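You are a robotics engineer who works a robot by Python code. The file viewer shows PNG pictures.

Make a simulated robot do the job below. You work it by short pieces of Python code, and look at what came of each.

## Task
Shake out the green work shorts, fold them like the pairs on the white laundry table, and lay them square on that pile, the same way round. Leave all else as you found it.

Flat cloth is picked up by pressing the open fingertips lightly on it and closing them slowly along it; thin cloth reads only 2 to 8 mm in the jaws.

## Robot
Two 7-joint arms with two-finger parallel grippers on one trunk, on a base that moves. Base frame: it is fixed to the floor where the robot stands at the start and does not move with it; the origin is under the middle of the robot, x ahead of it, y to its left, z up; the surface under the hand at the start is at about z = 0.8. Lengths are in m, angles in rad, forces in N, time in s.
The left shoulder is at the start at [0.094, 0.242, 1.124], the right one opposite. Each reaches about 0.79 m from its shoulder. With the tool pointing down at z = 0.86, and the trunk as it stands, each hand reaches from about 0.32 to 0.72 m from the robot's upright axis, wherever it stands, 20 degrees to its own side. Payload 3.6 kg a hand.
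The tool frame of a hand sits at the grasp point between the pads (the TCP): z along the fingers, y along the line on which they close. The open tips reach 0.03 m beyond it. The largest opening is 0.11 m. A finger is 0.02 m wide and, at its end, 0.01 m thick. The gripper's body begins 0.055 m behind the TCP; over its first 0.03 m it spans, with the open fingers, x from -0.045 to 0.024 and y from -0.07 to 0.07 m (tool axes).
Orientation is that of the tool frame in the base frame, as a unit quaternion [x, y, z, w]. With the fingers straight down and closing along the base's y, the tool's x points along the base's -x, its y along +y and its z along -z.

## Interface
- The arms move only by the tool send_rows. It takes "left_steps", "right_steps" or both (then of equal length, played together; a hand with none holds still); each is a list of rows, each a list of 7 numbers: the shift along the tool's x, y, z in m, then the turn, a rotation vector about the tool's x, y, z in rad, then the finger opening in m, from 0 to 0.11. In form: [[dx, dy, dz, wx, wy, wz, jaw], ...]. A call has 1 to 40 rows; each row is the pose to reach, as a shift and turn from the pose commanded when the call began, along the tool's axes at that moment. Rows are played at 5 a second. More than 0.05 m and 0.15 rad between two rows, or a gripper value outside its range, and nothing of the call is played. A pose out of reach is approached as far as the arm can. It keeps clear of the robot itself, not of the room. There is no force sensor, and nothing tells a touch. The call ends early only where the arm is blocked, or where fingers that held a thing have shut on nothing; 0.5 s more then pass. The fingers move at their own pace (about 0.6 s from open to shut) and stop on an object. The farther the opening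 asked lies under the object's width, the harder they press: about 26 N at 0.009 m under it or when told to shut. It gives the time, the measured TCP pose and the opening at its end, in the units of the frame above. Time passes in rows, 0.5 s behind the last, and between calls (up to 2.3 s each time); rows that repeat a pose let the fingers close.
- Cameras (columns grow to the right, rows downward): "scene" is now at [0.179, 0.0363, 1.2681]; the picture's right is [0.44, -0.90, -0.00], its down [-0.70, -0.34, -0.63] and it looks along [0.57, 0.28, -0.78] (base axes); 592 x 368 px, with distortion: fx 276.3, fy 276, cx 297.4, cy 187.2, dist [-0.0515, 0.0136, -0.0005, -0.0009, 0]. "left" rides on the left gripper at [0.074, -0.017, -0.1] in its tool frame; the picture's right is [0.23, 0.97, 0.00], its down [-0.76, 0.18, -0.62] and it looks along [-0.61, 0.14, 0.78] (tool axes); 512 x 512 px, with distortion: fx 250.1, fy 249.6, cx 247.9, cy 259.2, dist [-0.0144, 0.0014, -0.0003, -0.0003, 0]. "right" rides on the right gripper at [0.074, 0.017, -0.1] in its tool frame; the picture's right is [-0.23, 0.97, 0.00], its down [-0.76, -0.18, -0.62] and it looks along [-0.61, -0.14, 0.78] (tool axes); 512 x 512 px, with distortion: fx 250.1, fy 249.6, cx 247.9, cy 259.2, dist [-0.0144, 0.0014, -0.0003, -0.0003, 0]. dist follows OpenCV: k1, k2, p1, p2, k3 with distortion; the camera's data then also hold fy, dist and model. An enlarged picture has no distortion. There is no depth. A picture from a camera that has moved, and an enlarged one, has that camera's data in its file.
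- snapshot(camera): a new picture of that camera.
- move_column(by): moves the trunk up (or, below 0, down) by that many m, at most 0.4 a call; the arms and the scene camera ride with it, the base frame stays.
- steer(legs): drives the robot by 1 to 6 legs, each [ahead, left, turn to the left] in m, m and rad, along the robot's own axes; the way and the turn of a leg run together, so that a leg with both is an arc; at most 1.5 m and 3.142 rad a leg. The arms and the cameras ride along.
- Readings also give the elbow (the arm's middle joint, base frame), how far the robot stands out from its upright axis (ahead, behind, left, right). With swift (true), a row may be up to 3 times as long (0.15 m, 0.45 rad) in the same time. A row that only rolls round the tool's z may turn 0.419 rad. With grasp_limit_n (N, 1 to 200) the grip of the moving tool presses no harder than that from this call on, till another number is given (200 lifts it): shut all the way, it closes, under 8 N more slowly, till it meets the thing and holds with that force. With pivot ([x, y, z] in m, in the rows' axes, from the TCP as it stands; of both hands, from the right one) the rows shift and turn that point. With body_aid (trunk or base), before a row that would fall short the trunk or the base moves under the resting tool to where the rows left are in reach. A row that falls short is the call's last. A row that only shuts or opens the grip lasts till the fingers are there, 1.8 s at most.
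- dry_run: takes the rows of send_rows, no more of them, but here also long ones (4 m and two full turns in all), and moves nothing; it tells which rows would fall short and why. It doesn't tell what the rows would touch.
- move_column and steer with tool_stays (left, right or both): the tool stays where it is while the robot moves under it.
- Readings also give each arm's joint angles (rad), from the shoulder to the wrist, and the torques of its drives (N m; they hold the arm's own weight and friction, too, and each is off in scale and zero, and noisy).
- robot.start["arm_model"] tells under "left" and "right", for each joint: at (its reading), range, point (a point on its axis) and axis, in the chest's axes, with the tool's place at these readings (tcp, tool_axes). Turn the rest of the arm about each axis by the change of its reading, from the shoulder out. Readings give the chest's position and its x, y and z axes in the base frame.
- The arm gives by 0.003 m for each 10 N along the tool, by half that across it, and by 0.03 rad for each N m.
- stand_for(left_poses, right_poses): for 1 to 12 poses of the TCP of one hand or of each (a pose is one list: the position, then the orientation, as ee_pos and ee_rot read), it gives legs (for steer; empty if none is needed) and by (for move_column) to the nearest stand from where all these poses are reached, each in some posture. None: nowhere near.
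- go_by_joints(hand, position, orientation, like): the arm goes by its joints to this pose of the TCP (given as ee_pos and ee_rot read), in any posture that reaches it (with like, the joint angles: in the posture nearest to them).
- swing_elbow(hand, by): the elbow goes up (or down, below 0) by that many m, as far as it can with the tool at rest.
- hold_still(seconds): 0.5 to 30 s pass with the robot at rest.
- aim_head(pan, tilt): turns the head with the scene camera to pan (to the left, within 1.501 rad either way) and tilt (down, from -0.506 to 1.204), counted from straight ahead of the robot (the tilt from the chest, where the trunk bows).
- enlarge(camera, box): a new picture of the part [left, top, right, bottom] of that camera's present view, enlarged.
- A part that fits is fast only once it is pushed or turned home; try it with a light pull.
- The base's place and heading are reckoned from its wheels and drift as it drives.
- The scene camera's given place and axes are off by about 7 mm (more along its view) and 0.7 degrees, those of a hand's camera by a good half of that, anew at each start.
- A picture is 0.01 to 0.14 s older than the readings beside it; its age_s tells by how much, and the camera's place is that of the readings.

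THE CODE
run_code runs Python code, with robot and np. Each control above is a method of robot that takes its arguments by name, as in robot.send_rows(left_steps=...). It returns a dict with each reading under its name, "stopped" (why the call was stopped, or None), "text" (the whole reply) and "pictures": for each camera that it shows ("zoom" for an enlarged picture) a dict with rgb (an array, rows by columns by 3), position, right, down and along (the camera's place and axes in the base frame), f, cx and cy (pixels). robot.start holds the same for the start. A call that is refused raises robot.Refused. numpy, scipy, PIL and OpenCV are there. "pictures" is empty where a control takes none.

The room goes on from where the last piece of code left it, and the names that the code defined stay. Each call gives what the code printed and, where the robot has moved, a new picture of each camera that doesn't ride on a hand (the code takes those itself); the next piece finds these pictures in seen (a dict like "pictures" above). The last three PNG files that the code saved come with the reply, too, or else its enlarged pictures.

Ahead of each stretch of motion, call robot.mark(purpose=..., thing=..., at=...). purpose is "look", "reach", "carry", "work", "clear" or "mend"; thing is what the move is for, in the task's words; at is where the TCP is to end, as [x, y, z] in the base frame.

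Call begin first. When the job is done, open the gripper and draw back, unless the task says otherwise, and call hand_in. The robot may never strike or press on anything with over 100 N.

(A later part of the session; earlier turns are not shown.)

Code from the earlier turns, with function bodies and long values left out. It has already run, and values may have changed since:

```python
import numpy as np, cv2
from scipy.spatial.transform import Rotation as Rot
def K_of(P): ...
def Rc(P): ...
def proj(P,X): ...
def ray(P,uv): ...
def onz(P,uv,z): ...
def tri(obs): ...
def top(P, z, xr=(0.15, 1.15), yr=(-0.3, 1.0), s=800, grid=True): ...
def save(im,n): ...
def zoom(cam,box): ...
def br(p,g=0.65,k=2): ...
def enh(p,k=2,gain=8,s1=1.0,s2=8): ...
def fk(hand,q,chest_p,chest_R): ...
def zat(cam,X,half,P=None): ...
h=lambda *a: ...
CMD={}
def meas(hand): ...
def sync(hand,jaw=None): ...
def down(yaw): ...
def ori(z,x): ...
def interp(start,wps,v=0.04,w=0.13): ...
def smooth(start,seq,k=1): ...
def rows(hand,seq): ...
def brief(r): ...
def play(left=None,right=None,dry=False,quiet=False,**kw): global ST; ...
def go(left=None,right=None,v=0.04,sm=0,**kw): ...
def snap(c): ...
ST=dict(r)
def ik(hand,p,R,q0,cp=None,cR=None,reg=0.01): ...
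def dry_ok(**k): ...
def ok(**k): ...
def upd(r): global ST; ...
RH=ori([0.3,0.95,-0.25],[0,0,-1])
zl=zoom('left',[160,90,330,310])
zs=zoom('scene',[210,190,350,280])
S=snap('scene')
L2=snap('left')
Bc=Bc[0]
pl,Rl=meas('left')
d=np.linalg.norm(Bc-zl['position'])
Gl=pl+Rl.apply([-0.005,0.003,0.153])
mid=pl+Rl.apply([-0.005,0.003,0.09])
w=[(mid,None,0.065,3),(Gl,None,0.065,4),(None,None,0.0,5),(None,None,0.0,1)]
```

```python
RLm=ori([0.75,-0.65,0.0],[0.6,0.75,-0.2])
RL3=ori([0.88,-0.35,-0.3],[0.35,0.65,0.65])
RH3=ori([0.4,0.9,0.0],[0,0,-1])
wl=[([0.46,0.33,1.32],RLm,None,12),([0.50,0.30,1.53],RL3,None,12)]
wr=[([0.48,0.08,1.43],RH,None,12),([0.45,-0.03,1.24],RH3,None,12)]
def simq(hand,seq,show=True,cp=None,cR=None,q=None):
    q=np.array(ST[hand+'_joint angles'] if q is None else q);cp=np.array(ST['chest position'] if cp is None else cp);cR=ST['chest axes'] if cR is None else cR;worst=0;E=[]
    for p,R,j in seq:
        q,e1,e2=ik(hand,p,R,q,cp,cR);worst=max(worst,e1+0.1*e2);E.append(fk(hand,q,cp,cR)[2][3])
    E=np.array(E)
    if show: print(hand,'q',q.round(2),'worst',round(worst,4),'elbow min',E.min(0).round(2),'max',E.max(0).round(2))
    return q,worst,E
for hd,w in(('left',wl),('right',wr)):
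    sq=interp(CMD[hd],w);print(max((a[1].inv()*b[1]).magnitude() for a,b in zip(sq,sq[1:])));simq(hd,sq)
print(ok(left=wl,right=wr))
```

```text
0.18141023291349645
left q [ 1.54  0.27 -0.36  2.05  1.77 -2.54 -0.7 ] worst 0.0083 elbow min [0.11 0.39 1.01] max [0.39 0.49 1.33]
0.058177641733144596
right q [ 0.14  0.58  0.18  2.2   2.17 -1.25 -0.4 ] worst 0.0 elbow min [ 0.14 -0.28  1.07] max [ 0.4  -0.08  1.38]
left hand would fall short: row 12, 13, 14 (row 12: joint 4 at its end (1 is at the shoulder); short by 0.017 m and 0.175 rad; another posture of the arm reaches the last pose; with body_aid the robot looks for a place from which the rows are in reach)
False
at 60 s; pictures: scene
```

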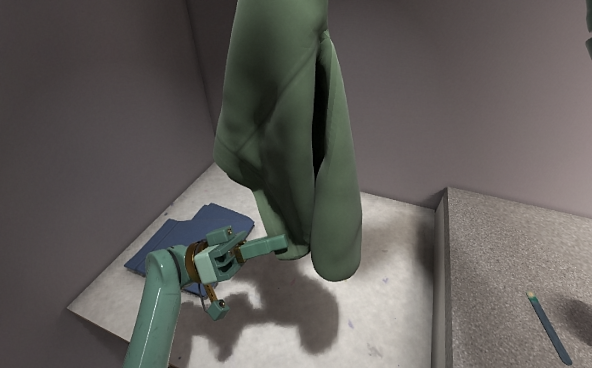

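```python
wl=[([0.55,0.29,1.32],RLm,None,16),([0.56,0.28,1.53],RL3,None,10)]
wr=[([0.50,0.04,1.43],RH,None,16),([0.48,-0.05,1.25],RH3,None,10)]
for hd,w in(('left',wl),('right',wr)):
    sq=interp(CMD[hd],w);print(max((a[1].inv()*b[1]).magnitude() for a,b in zip(sq,sq[1:])));simq(hd,sq)
if ok(left=wl,right=wr):
    robot.mark(purpose='work',thing='green work shorts',at=wl[-1][0])
    r=go(left=wl,right=wr,sm=2)
    save(br(snap('scene')),'a.png');save(br(snap('right')),'b.png')
```

```text
0.13605767468512248
left q [ 1.47  0.04 -0.24  1.85  1.38 -2.43 -1.08] worst 0.0 elbow min [0.11 0.36 1.01] max [0.4  0.42 1.31]
0.04363323129985843
right q [ 0.26  0.59  0.17  2.07  2.23 -1.32 -0.4 ] worst 0.0 elbow min [ 0.17 -0.28  1.08] max [ 0.4  -0.07  1.39]
every row is in reach
left [0.5587, 0.2795, 1.5323] open 0.0039 q [1.487, 0.077, -0.279, 1.854, 1.412, -2.402, -1.044] elb [0.3978, 0.428, 1.3131] err [-0.0013 -0.0005  0.0023] rot 0.005
right [0.4792, -0.0519, 1.2499] open 0.0073 q [0.258, 0.541, 0.204, 2.068, 2.234, -1.382, -0.374] elb [0.172, -0.2379, 1.074] err [-0.0008 -0.0019 -0.0001] rot 0.007
t 65.4 stop None robot [0.05, 0.171, 0.005] chest [0.0673, 0.1685, 1.3277] out [0.54, 0.32, 0.32, 0.48]
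at 66 s; pictures: scene, a.png, b.png
```

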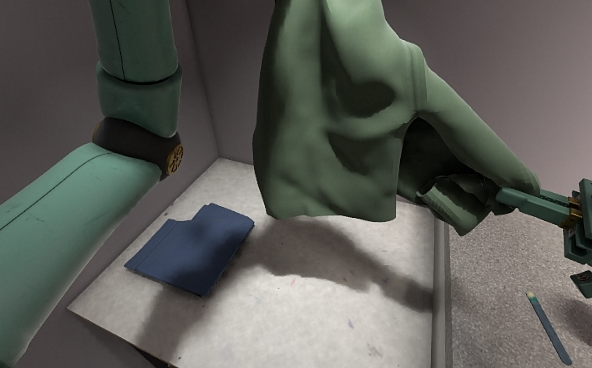

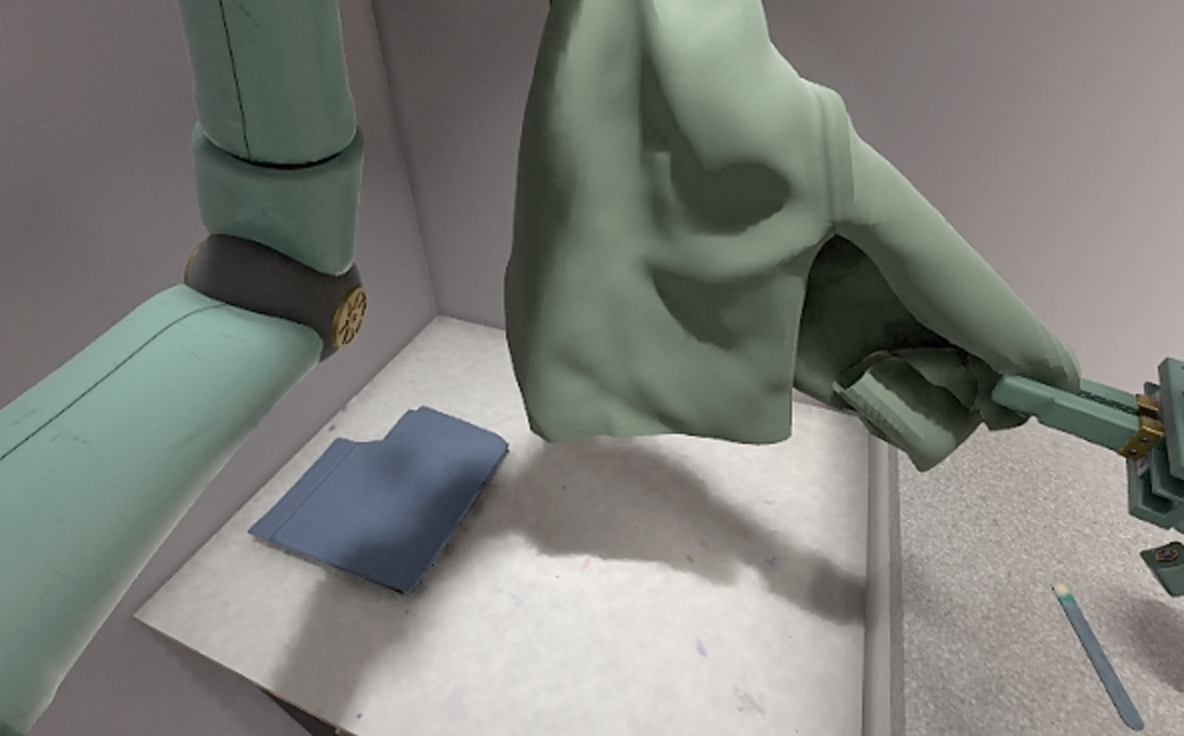

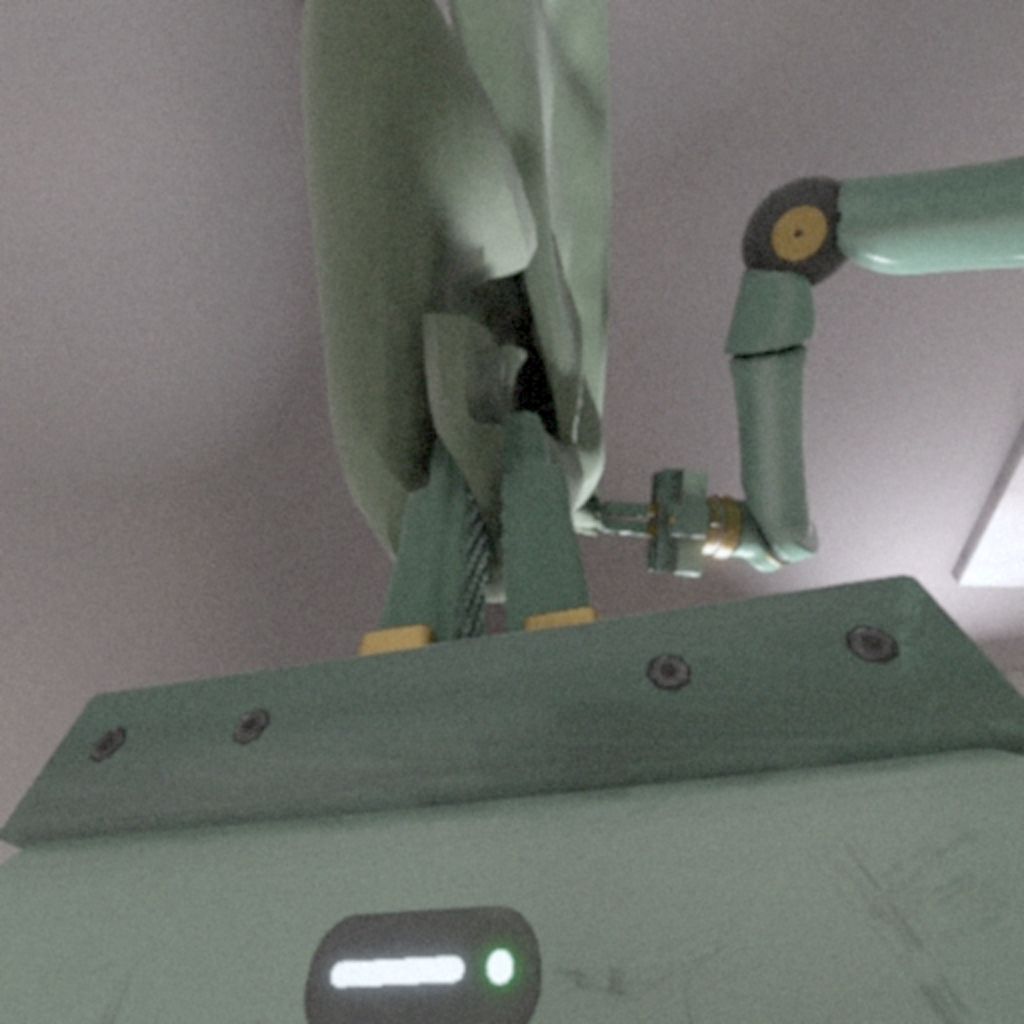

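```python
robot.mark(purpose='clear',thing='hem of the green work shorts',at=[0.45,-0.07,1.17])
r=go(right=[(None,None,0.07,3),([0.44,-0.08,1.17],None,0.07,5)])
r=robot.aim_head(pan=0.15,tilt=0.5)
save(br(snap('scene')),'a.png');save(br(snap('right')),'b.png')
```

```text
left [0.5591, 0.2802, 1.5321] open 0.0039 q [1.487, 0.077, -0.279, 1.854, 1.408, -2.398, -1.045] elb [0.3978, 0.428, 1.3131] err [-0.0009  0.0002  0.0021] rot 0.008
right [0.44, -0.0812, 1.1697] open 0.0703 q [-0.014, 0.482, 0.335, 2.039, 2.374, -1.487, -0.613] elb [0.0991, -0.2259, 1.0541] err [ 0.     -0.0012 -0.0003] rot 0.001
t 68.9 stop None robot [0.05, 0.171, 0.005] chest [0.0676, 0.1687, 1.3277] out [0.54, 0.32, 0.32, 0.48]
at 71 s; pictures: scene, a.png, b.png
```

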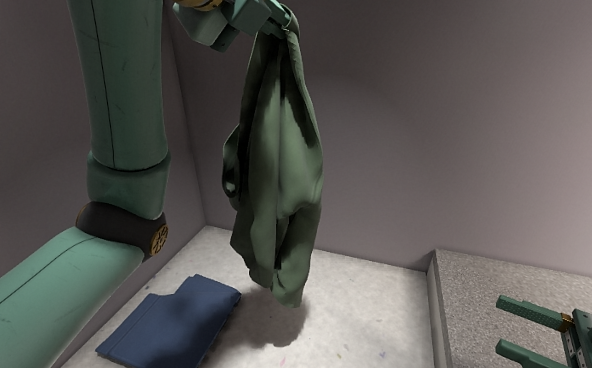

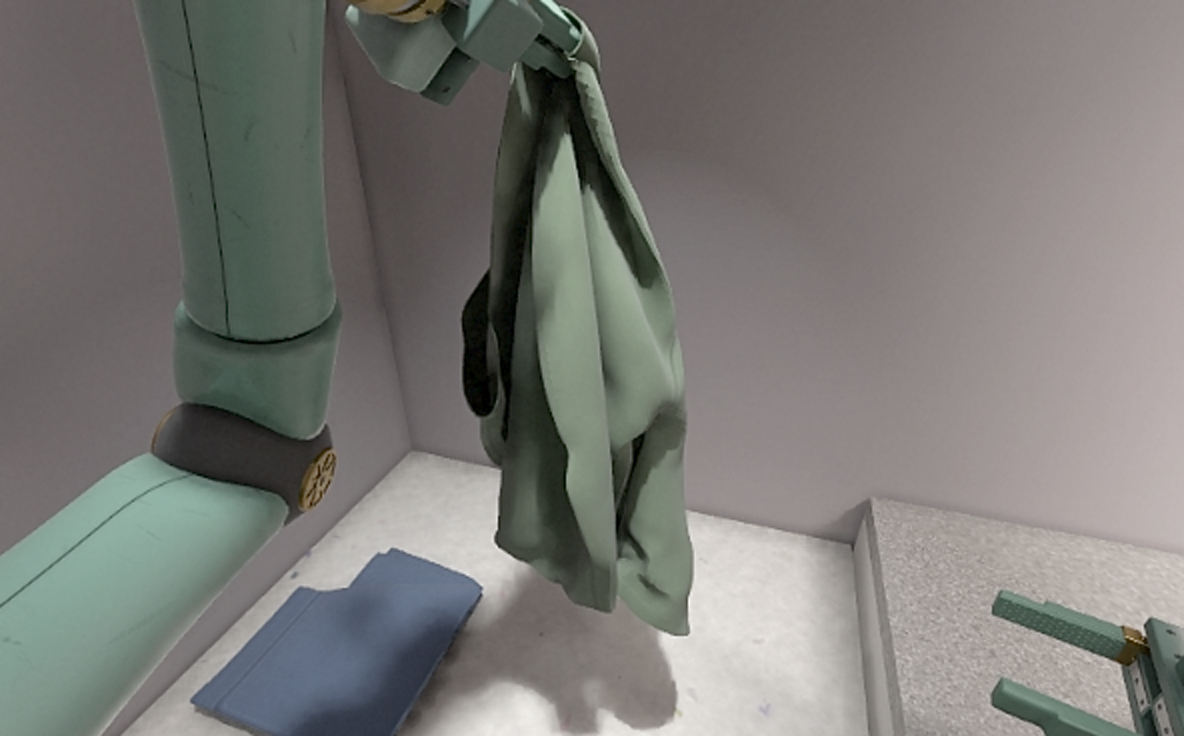

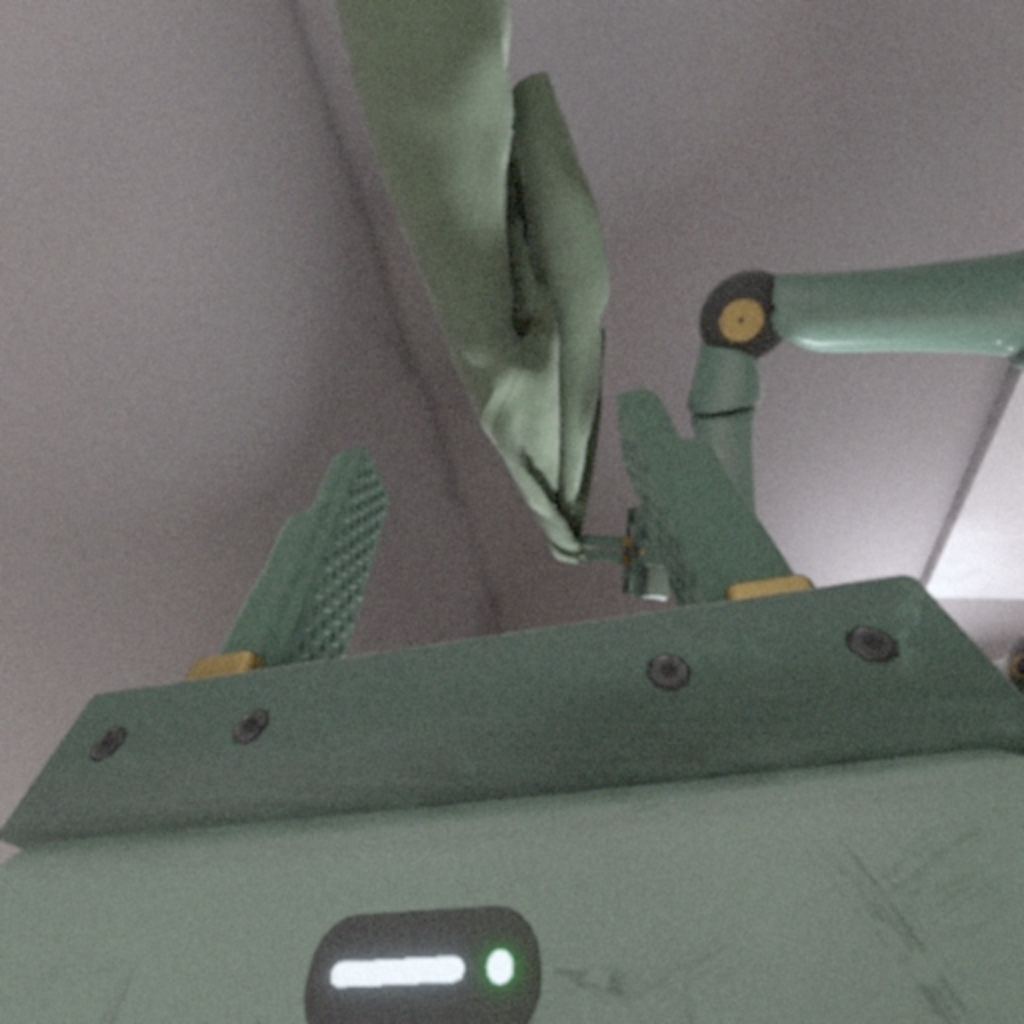

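```python
S=snap('scene');Lc=snap('left')
z1=zoom('scene',[200,0,370,105]);z2=zoom('scene',[190,100,360,205]);z3=zoom('scene',[190,200,360,305])
save(np.vstack([br(z,0.55,1.5)[:,80:760] for z in(z1,z2,z3)]),'a.png')
save(br(Lc,0.55),'b.png');save(br(S),'c.png')
```

```text
at 74 s; pictures: a.png, b.png, c.png
```

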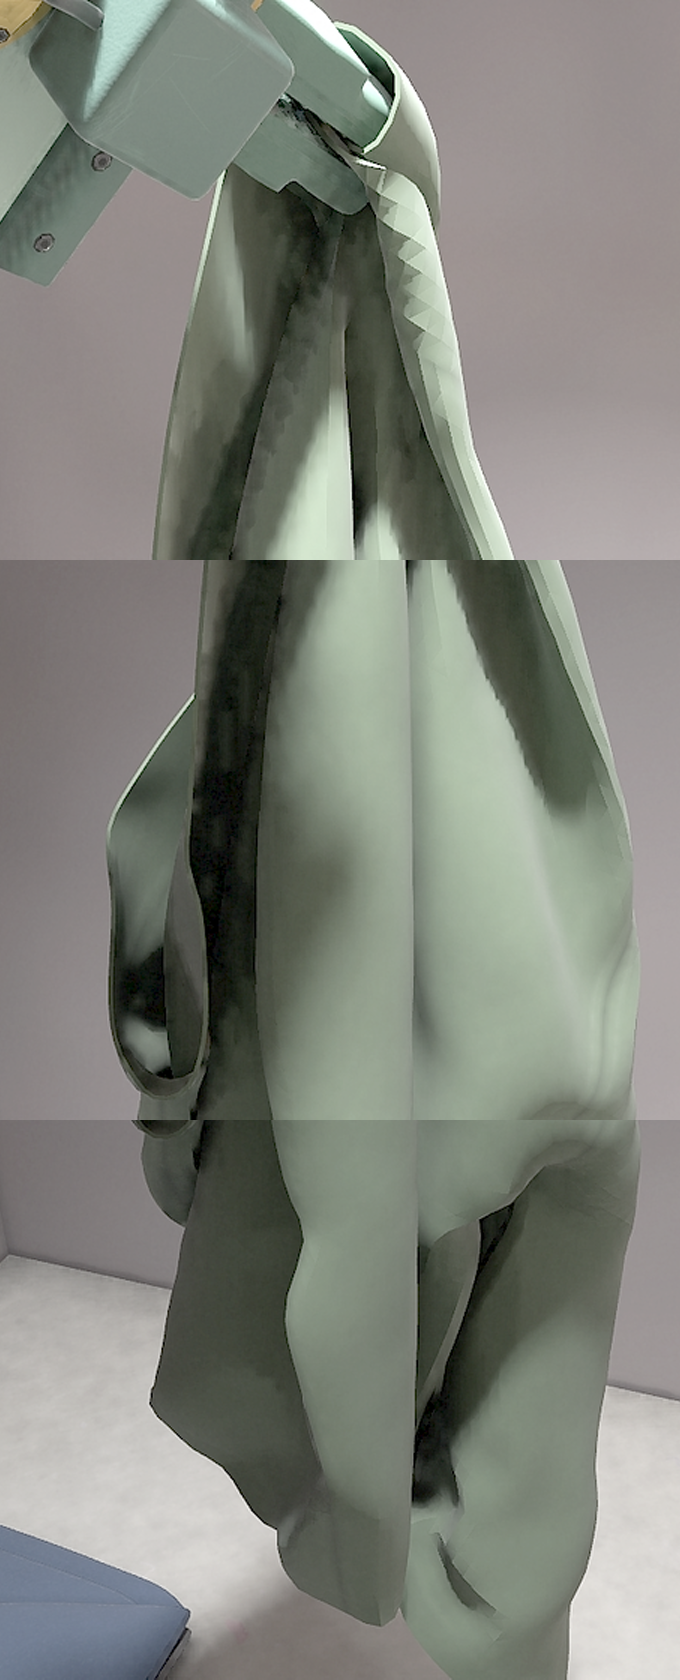

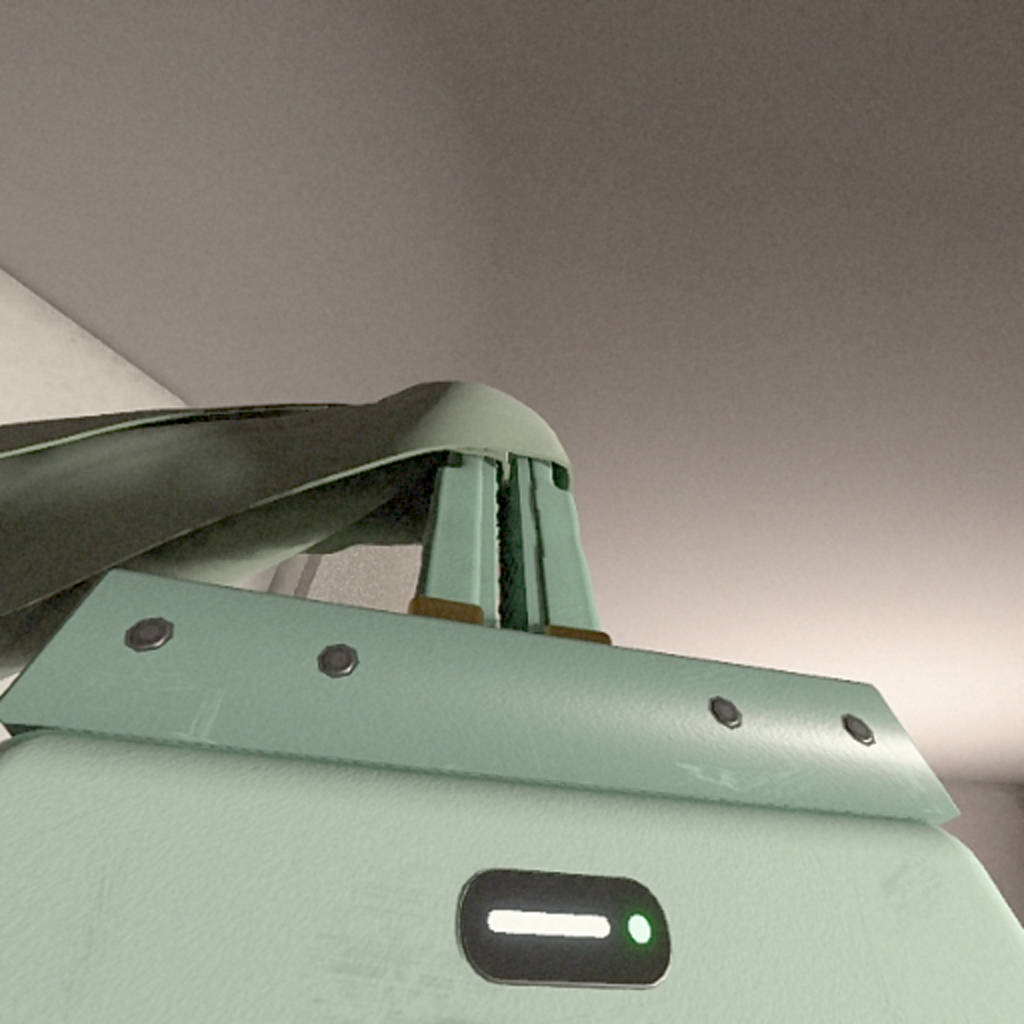

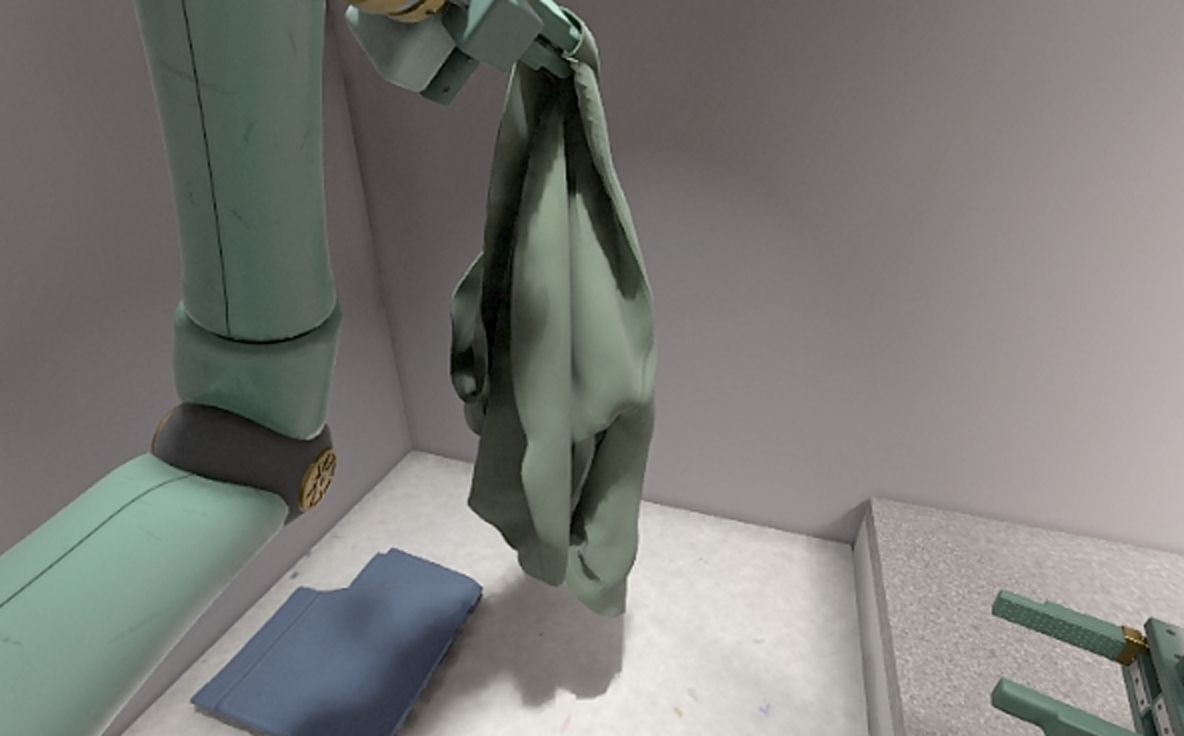

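```python
for tl in (70,60):
    a=np.radians(tl)
    RL4=ori([np.cos(a),-0.15,-np.sin(a)],[0.35,0.93,0.0])
    wl=[([0.53,0.28,1.55],RL4,None)]
    simq('left',interp(CMD['left'],wl));print(ok(left=wl))
```

```text
left q [ 2.26  0.23 -1.17  0.94  2.78 -2.67  0.03] worst 0.0 elbow min [0.33 0.44 1.33] max [0.4  0.48 1.52]
every row is in reach
True
left q [ 2.16  0.29 -1.02  1.18  2.54 -2.61  0.07] worst 0.0 elbow min [0.34 0.44 1.33] max [0.4  0.48 1.5 ]
every row is in reach
True
at 76 s; pictures: scene
```

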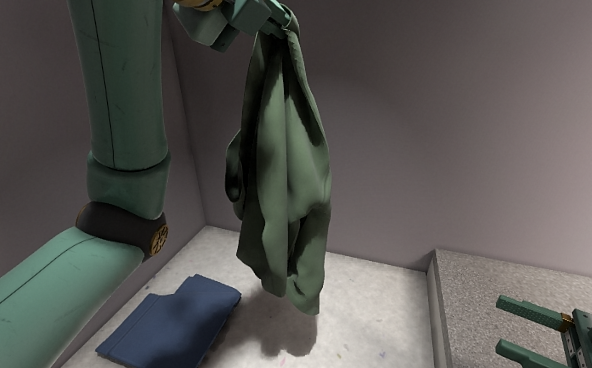

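```python
a=np.radians(70);RL4=ori([np.cos(a),-0.15,-np.sin(a)],[0.35,0.93,0.0])
wl=[([0.53,0.28,1.55],RL4,None)]
robot.mark(purpose='mend',thing='green work shorts',at=wl[0][0])
r=go(left=wl)
save(br(snap('scene')),'a.png');save(br(snap('left'),0.55),'b.png')
```

```text
left [0.5293, 0.2799, 1.5528] open 0.004 q [2.318, 0.248, -1.299, 0.935, 2.784, -2.534, -0.098] elb [0.317, 0.4609, 1.5319] err [-0.0007 -0.0001  0.0028] rot 0.006
right [0.4399, -0.0813, 1.17] open 0.0703 q [-0.007, 0.466, 0.344, 2.037, 2.37, -1.51, -0.599] elb [0.0999, -0.221, 1.052] err [-0.0001 -0.0013  0.    ] rot 0.001
t 78.6 stop None robot [0.05, 0.171, 0.005] chest [0.0675, 0.1687, 1.3283] out [0.52, 0.32, 0.37, 0.48]
at 79 s; pictures: scene, a.png, b.png
```

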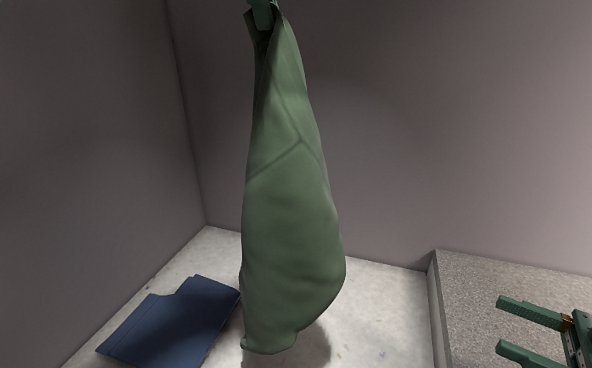

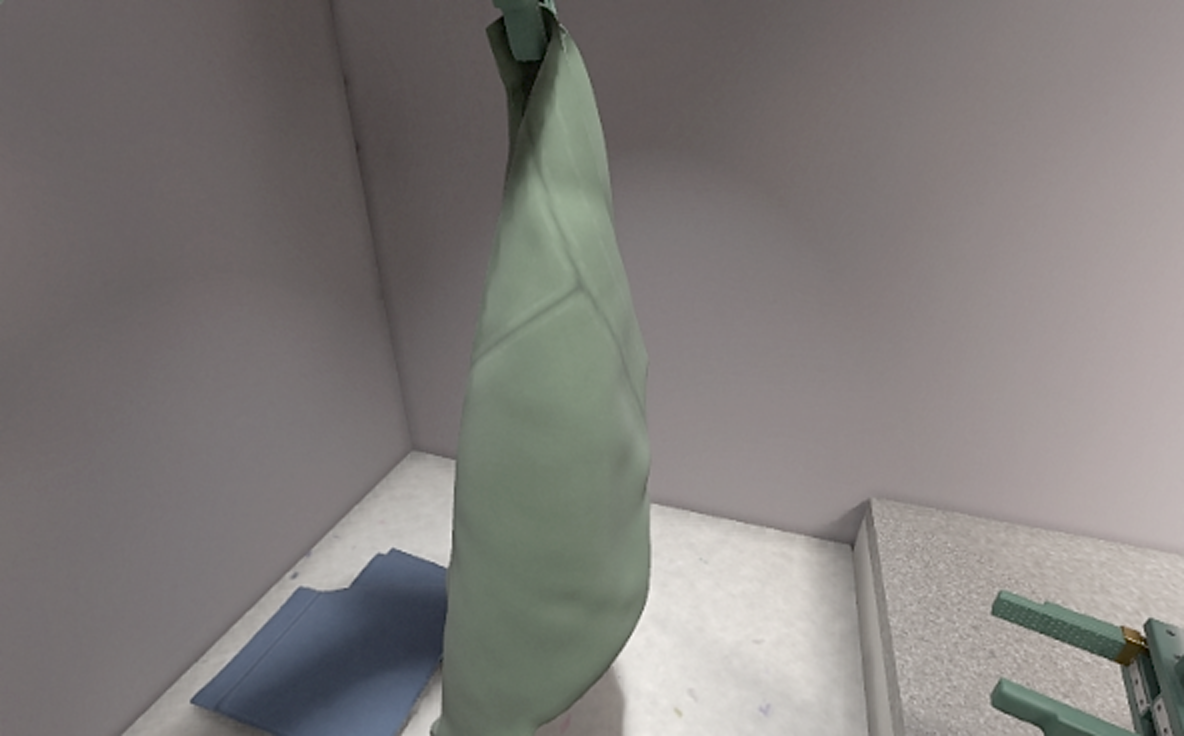

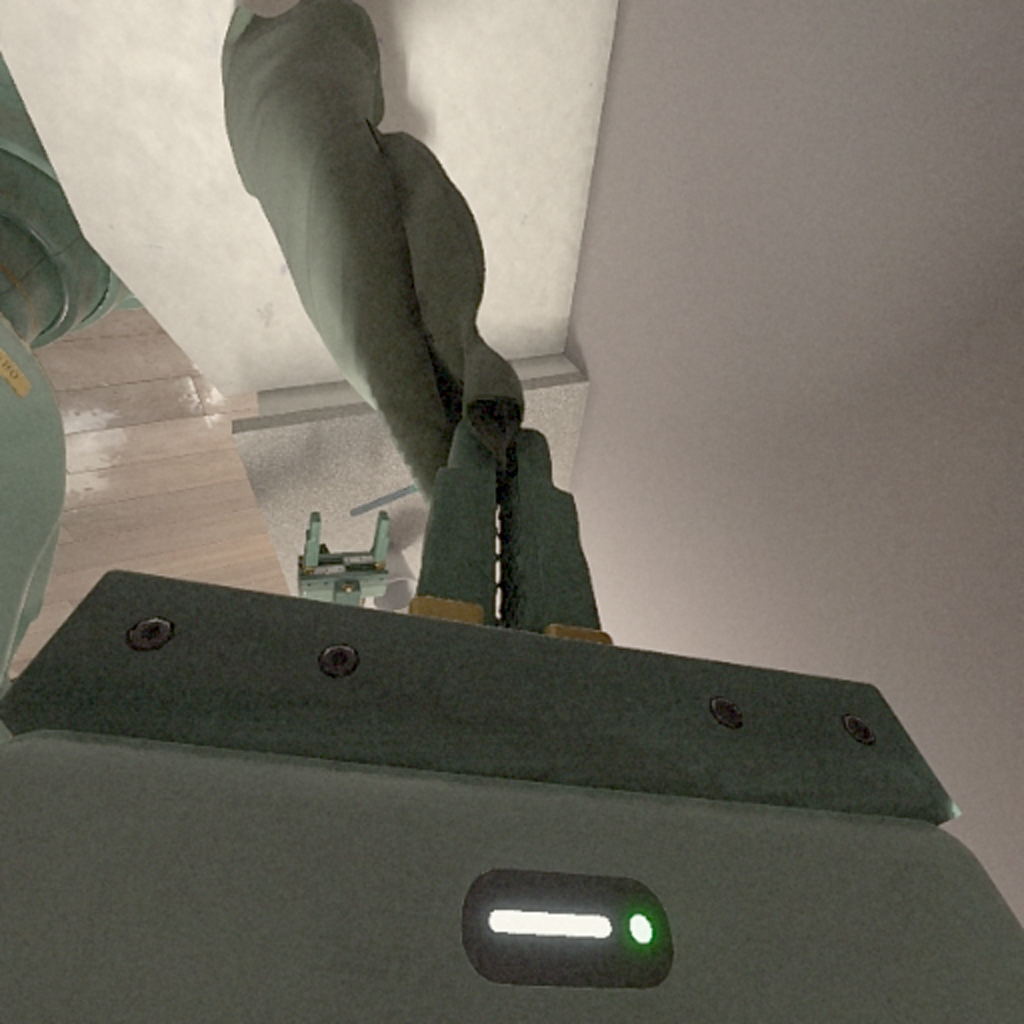

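```python
r=robot.hold_still(seconds=3)
S=snap('scene');Rc_=snap('right');save(br(S),'a.png');save(br(Rc_,0.55),'b.png');save(br(snap('left'),0.55),'c.png')
```

```text
at 86 s; pictures: scene, a.png, b.png, c.png
```

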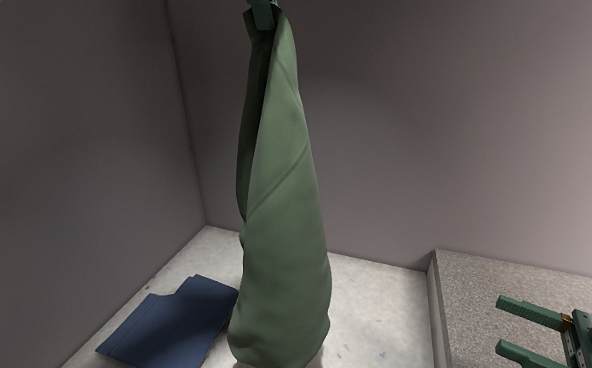

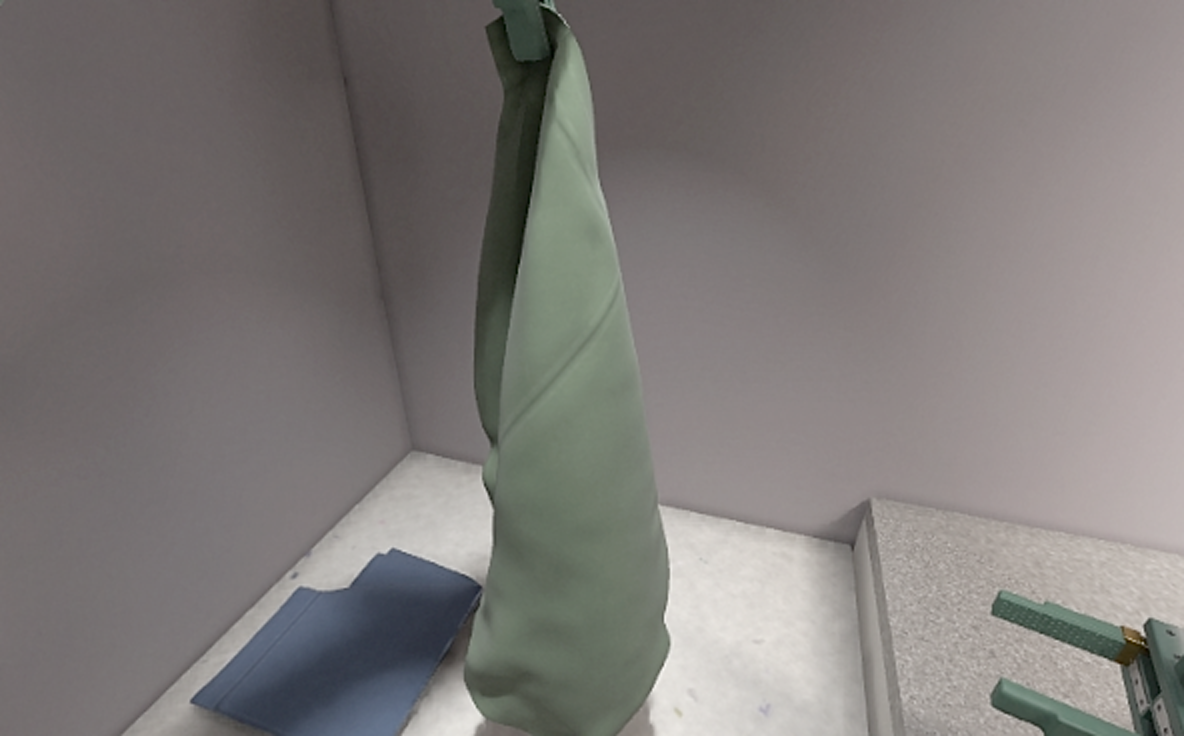

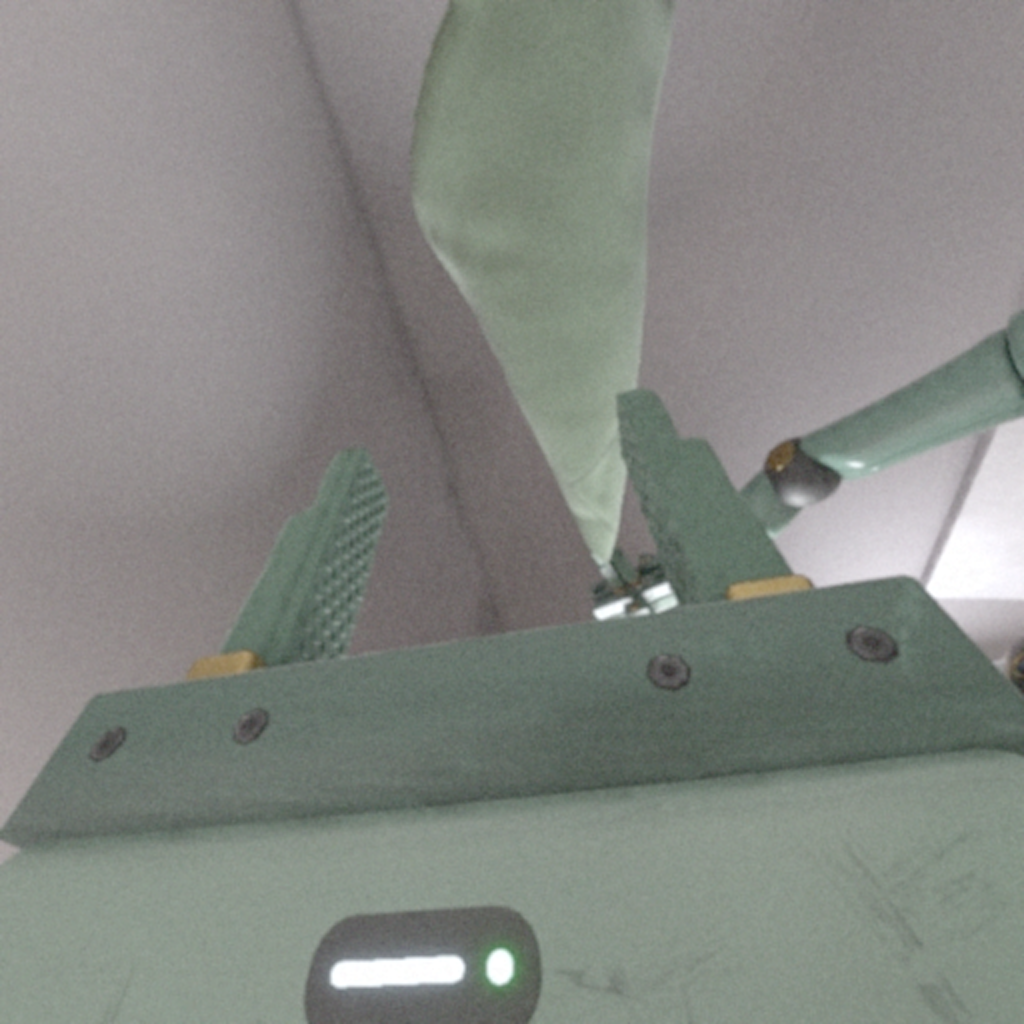

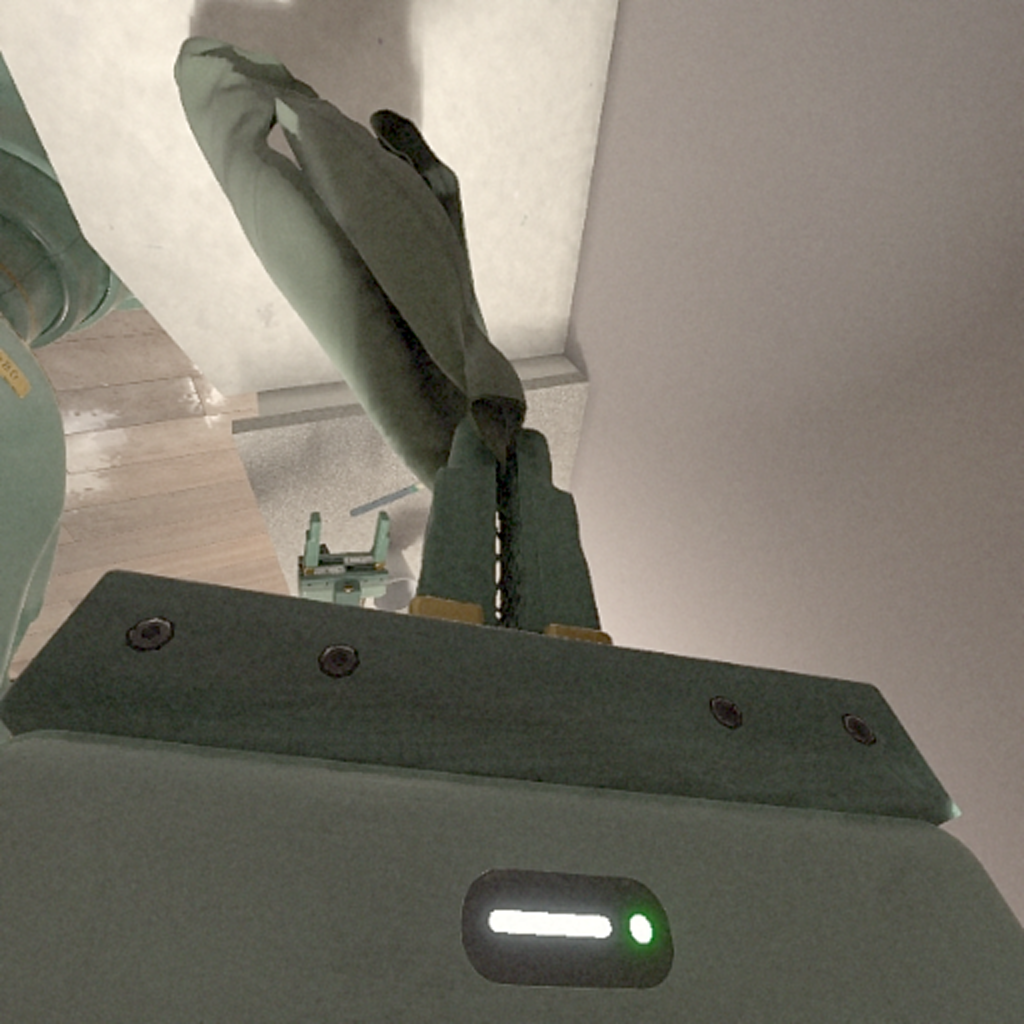

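```python
A=[];Bq=[]
for i in range(6):
    r=robot.snapshot(camera='scene');A.append(br(r['pictures']['scene'],0.6,1.5)[:,300:560]);Bq.append(br(snap('left'),0.5,1)[:260,50:310]);print(r.get('clock'))
    robot.hold_still(seconds=0.5)
save(np.vstack([np.hstack(A),np.hstack(Bq)]),'a.png')
```

```text
None
None
None
None
None
None
at 93 s; pictures: scene, a.png
```

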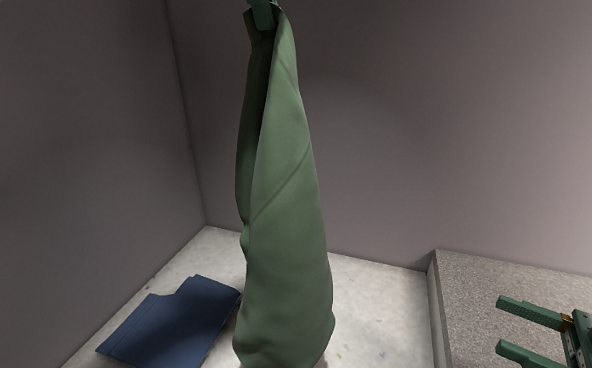

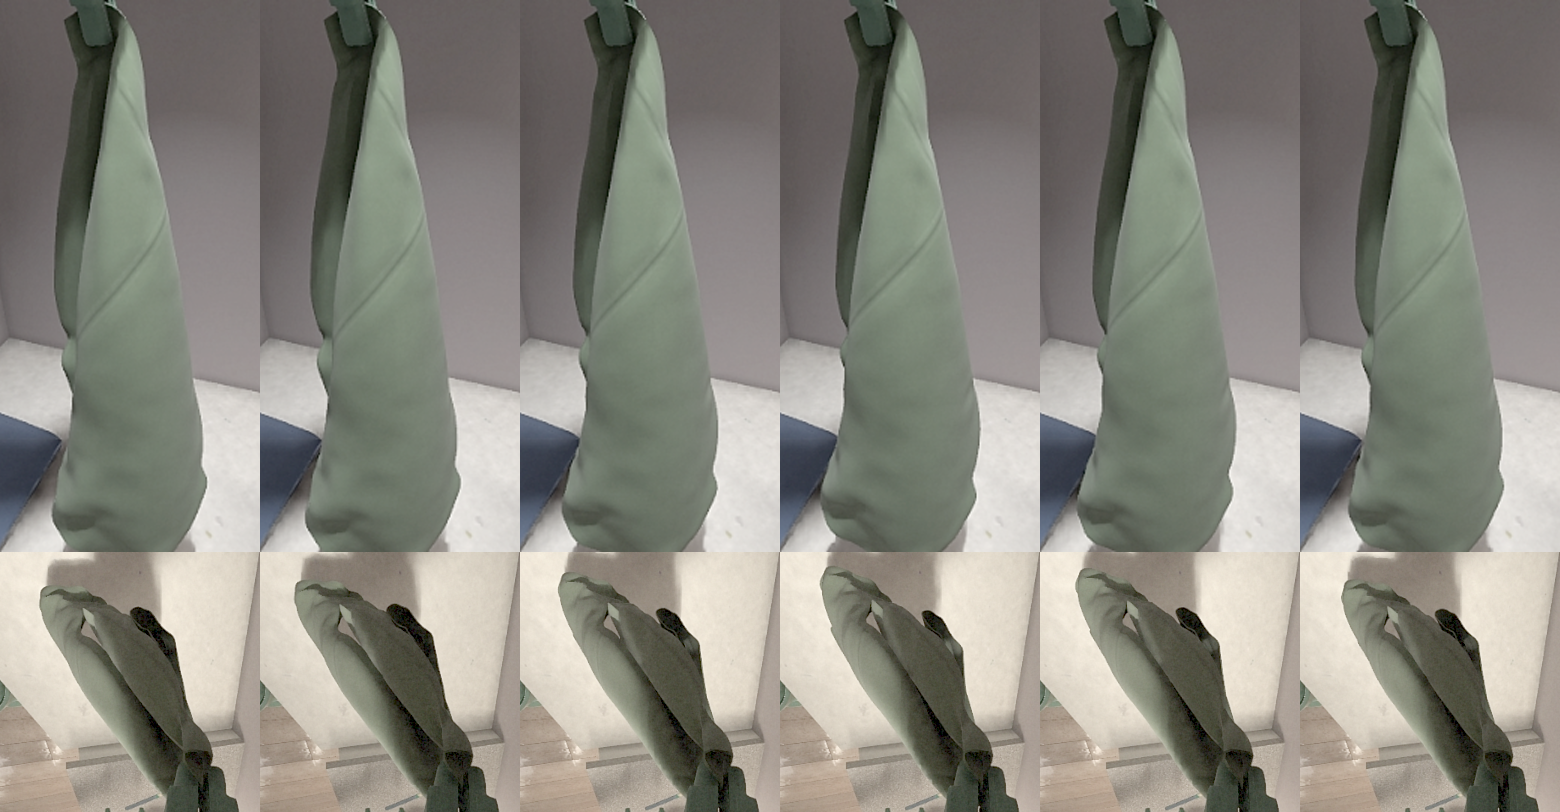

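```python
Lc=snap('left');zl=zoom('left',[130,0,310,230]);save(br(zl,0.45),'a.png')
pl,Rl=meas('left');v=ray(Lc,h(385,115))[0];o=Lc['position']
for d in (0.36,0.4,0.44,0.48):
    X=o+v*d;print(X.round(3),np.linalg.norm(X-pl).round(3))
```

```text
[0.569 0.326 1.285] 0.275
[0.576 0.321 1.246] 0.313
[0.583 0.317 1.207] 0.352
[0.59  0.312 1.168] 0.391
at 95 s; pictures: a.png
```

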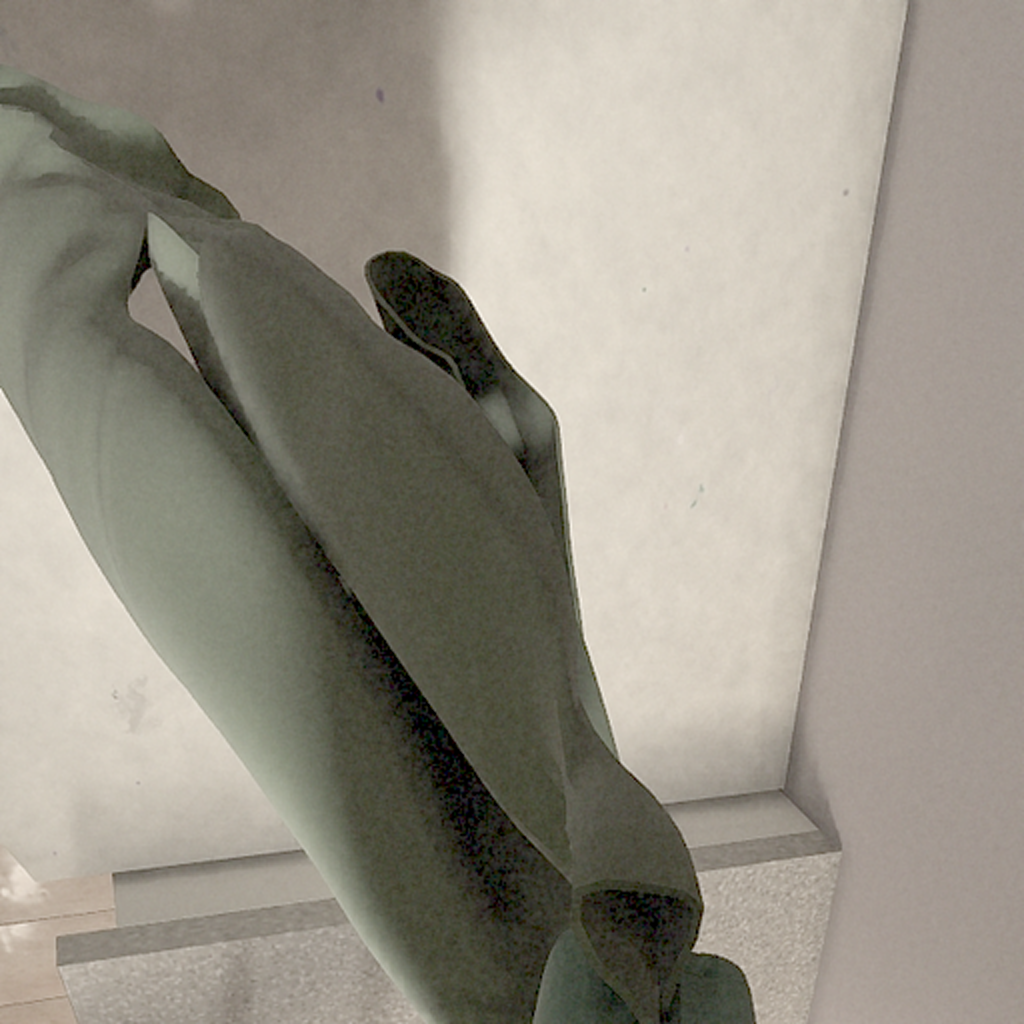

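```python
def ease(start,end,n,rv=None):
    p,R,j=start;p2=p if end[0] is None else np.array(end[0],float);R2=R if end[1] is None else end[1];j2=j if end[2] is None else end[2]
    rv=(R.inv()*R2).as_rotvec() if rv is None else np.array(rv)
    out=[]
    for i in range(1,n+1):
        t=i/n;s=0.5-0.5*np.cos(np.pi*t);out.append((p+(p2-p)*s,R*Rot.from_rotvec(rv*s),j+(j2-j)*s))
    return out
def okp(**k): return 'every row is in reach' in play(dry=True,**k)['text']
sl=ease(CMD['left'],([0.53,0.25,1.53],None,None),28,rv=[0,0,-np.radians(145)])
RR=ori([0.58,0.75,0.3],[0,0,-1])
sr=ease(CMD['right'],([0.385,0.11,1.13],RR,0.07),28)
simq('left',sl[::2]);simq('right',sr[::2])
if okp(left=sl,right=sr):
    robot.mark(purpose='reach',thing='other waistband corner of the green work shorts',at=[0.385,0.11,1.13])
    r=play(left=sl,right=sr)
    save(br(snap('scene')),'a.png');save(br(snap('right'),0.55),'b.png')
```

```text
left q [ 2.5   0.23 -1.77  1.01  2.85 -2.07  2.11] worst 0.0 elbow min [0.29 0.46 1.53] max [0.32 0.46 1.56]
right q [-0.37 -0.32  0.05  2.23  1.91 -1.31 -1.14] worst 0.0 elbow min [-0.01 -0.22  1.02] max [0.1  0.02 1.05]
every row is in reach
left [0.5286, 0.2497, 1.5327] open 0.0039 q [2.45, 0.234, -1.648, 1.004, 2.812, -2.161, 2.201] elb [0.297, 0.4559, 1.554] err [-0.0014 -0.0003  0.0027] rot 0.004
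right [0.3844, 0.1089, 1.1304] open 0.0703 q [-0.367, -0.033, -0.117, 2.232, 1.93, -0.935, -1.271] elb [-0.012, -0.0599, 1.0301] err [-0.0006 -0.0011  0.0004] rot 0.003
t 101.9 stop None robot [0.05, 0.171, 0.005] chest [0.0674, 0.1688, 1.3277] out [0.51, 0.32, 0.36, 0.3]
at 103 s; pictures: scene, a.png, b.png
```

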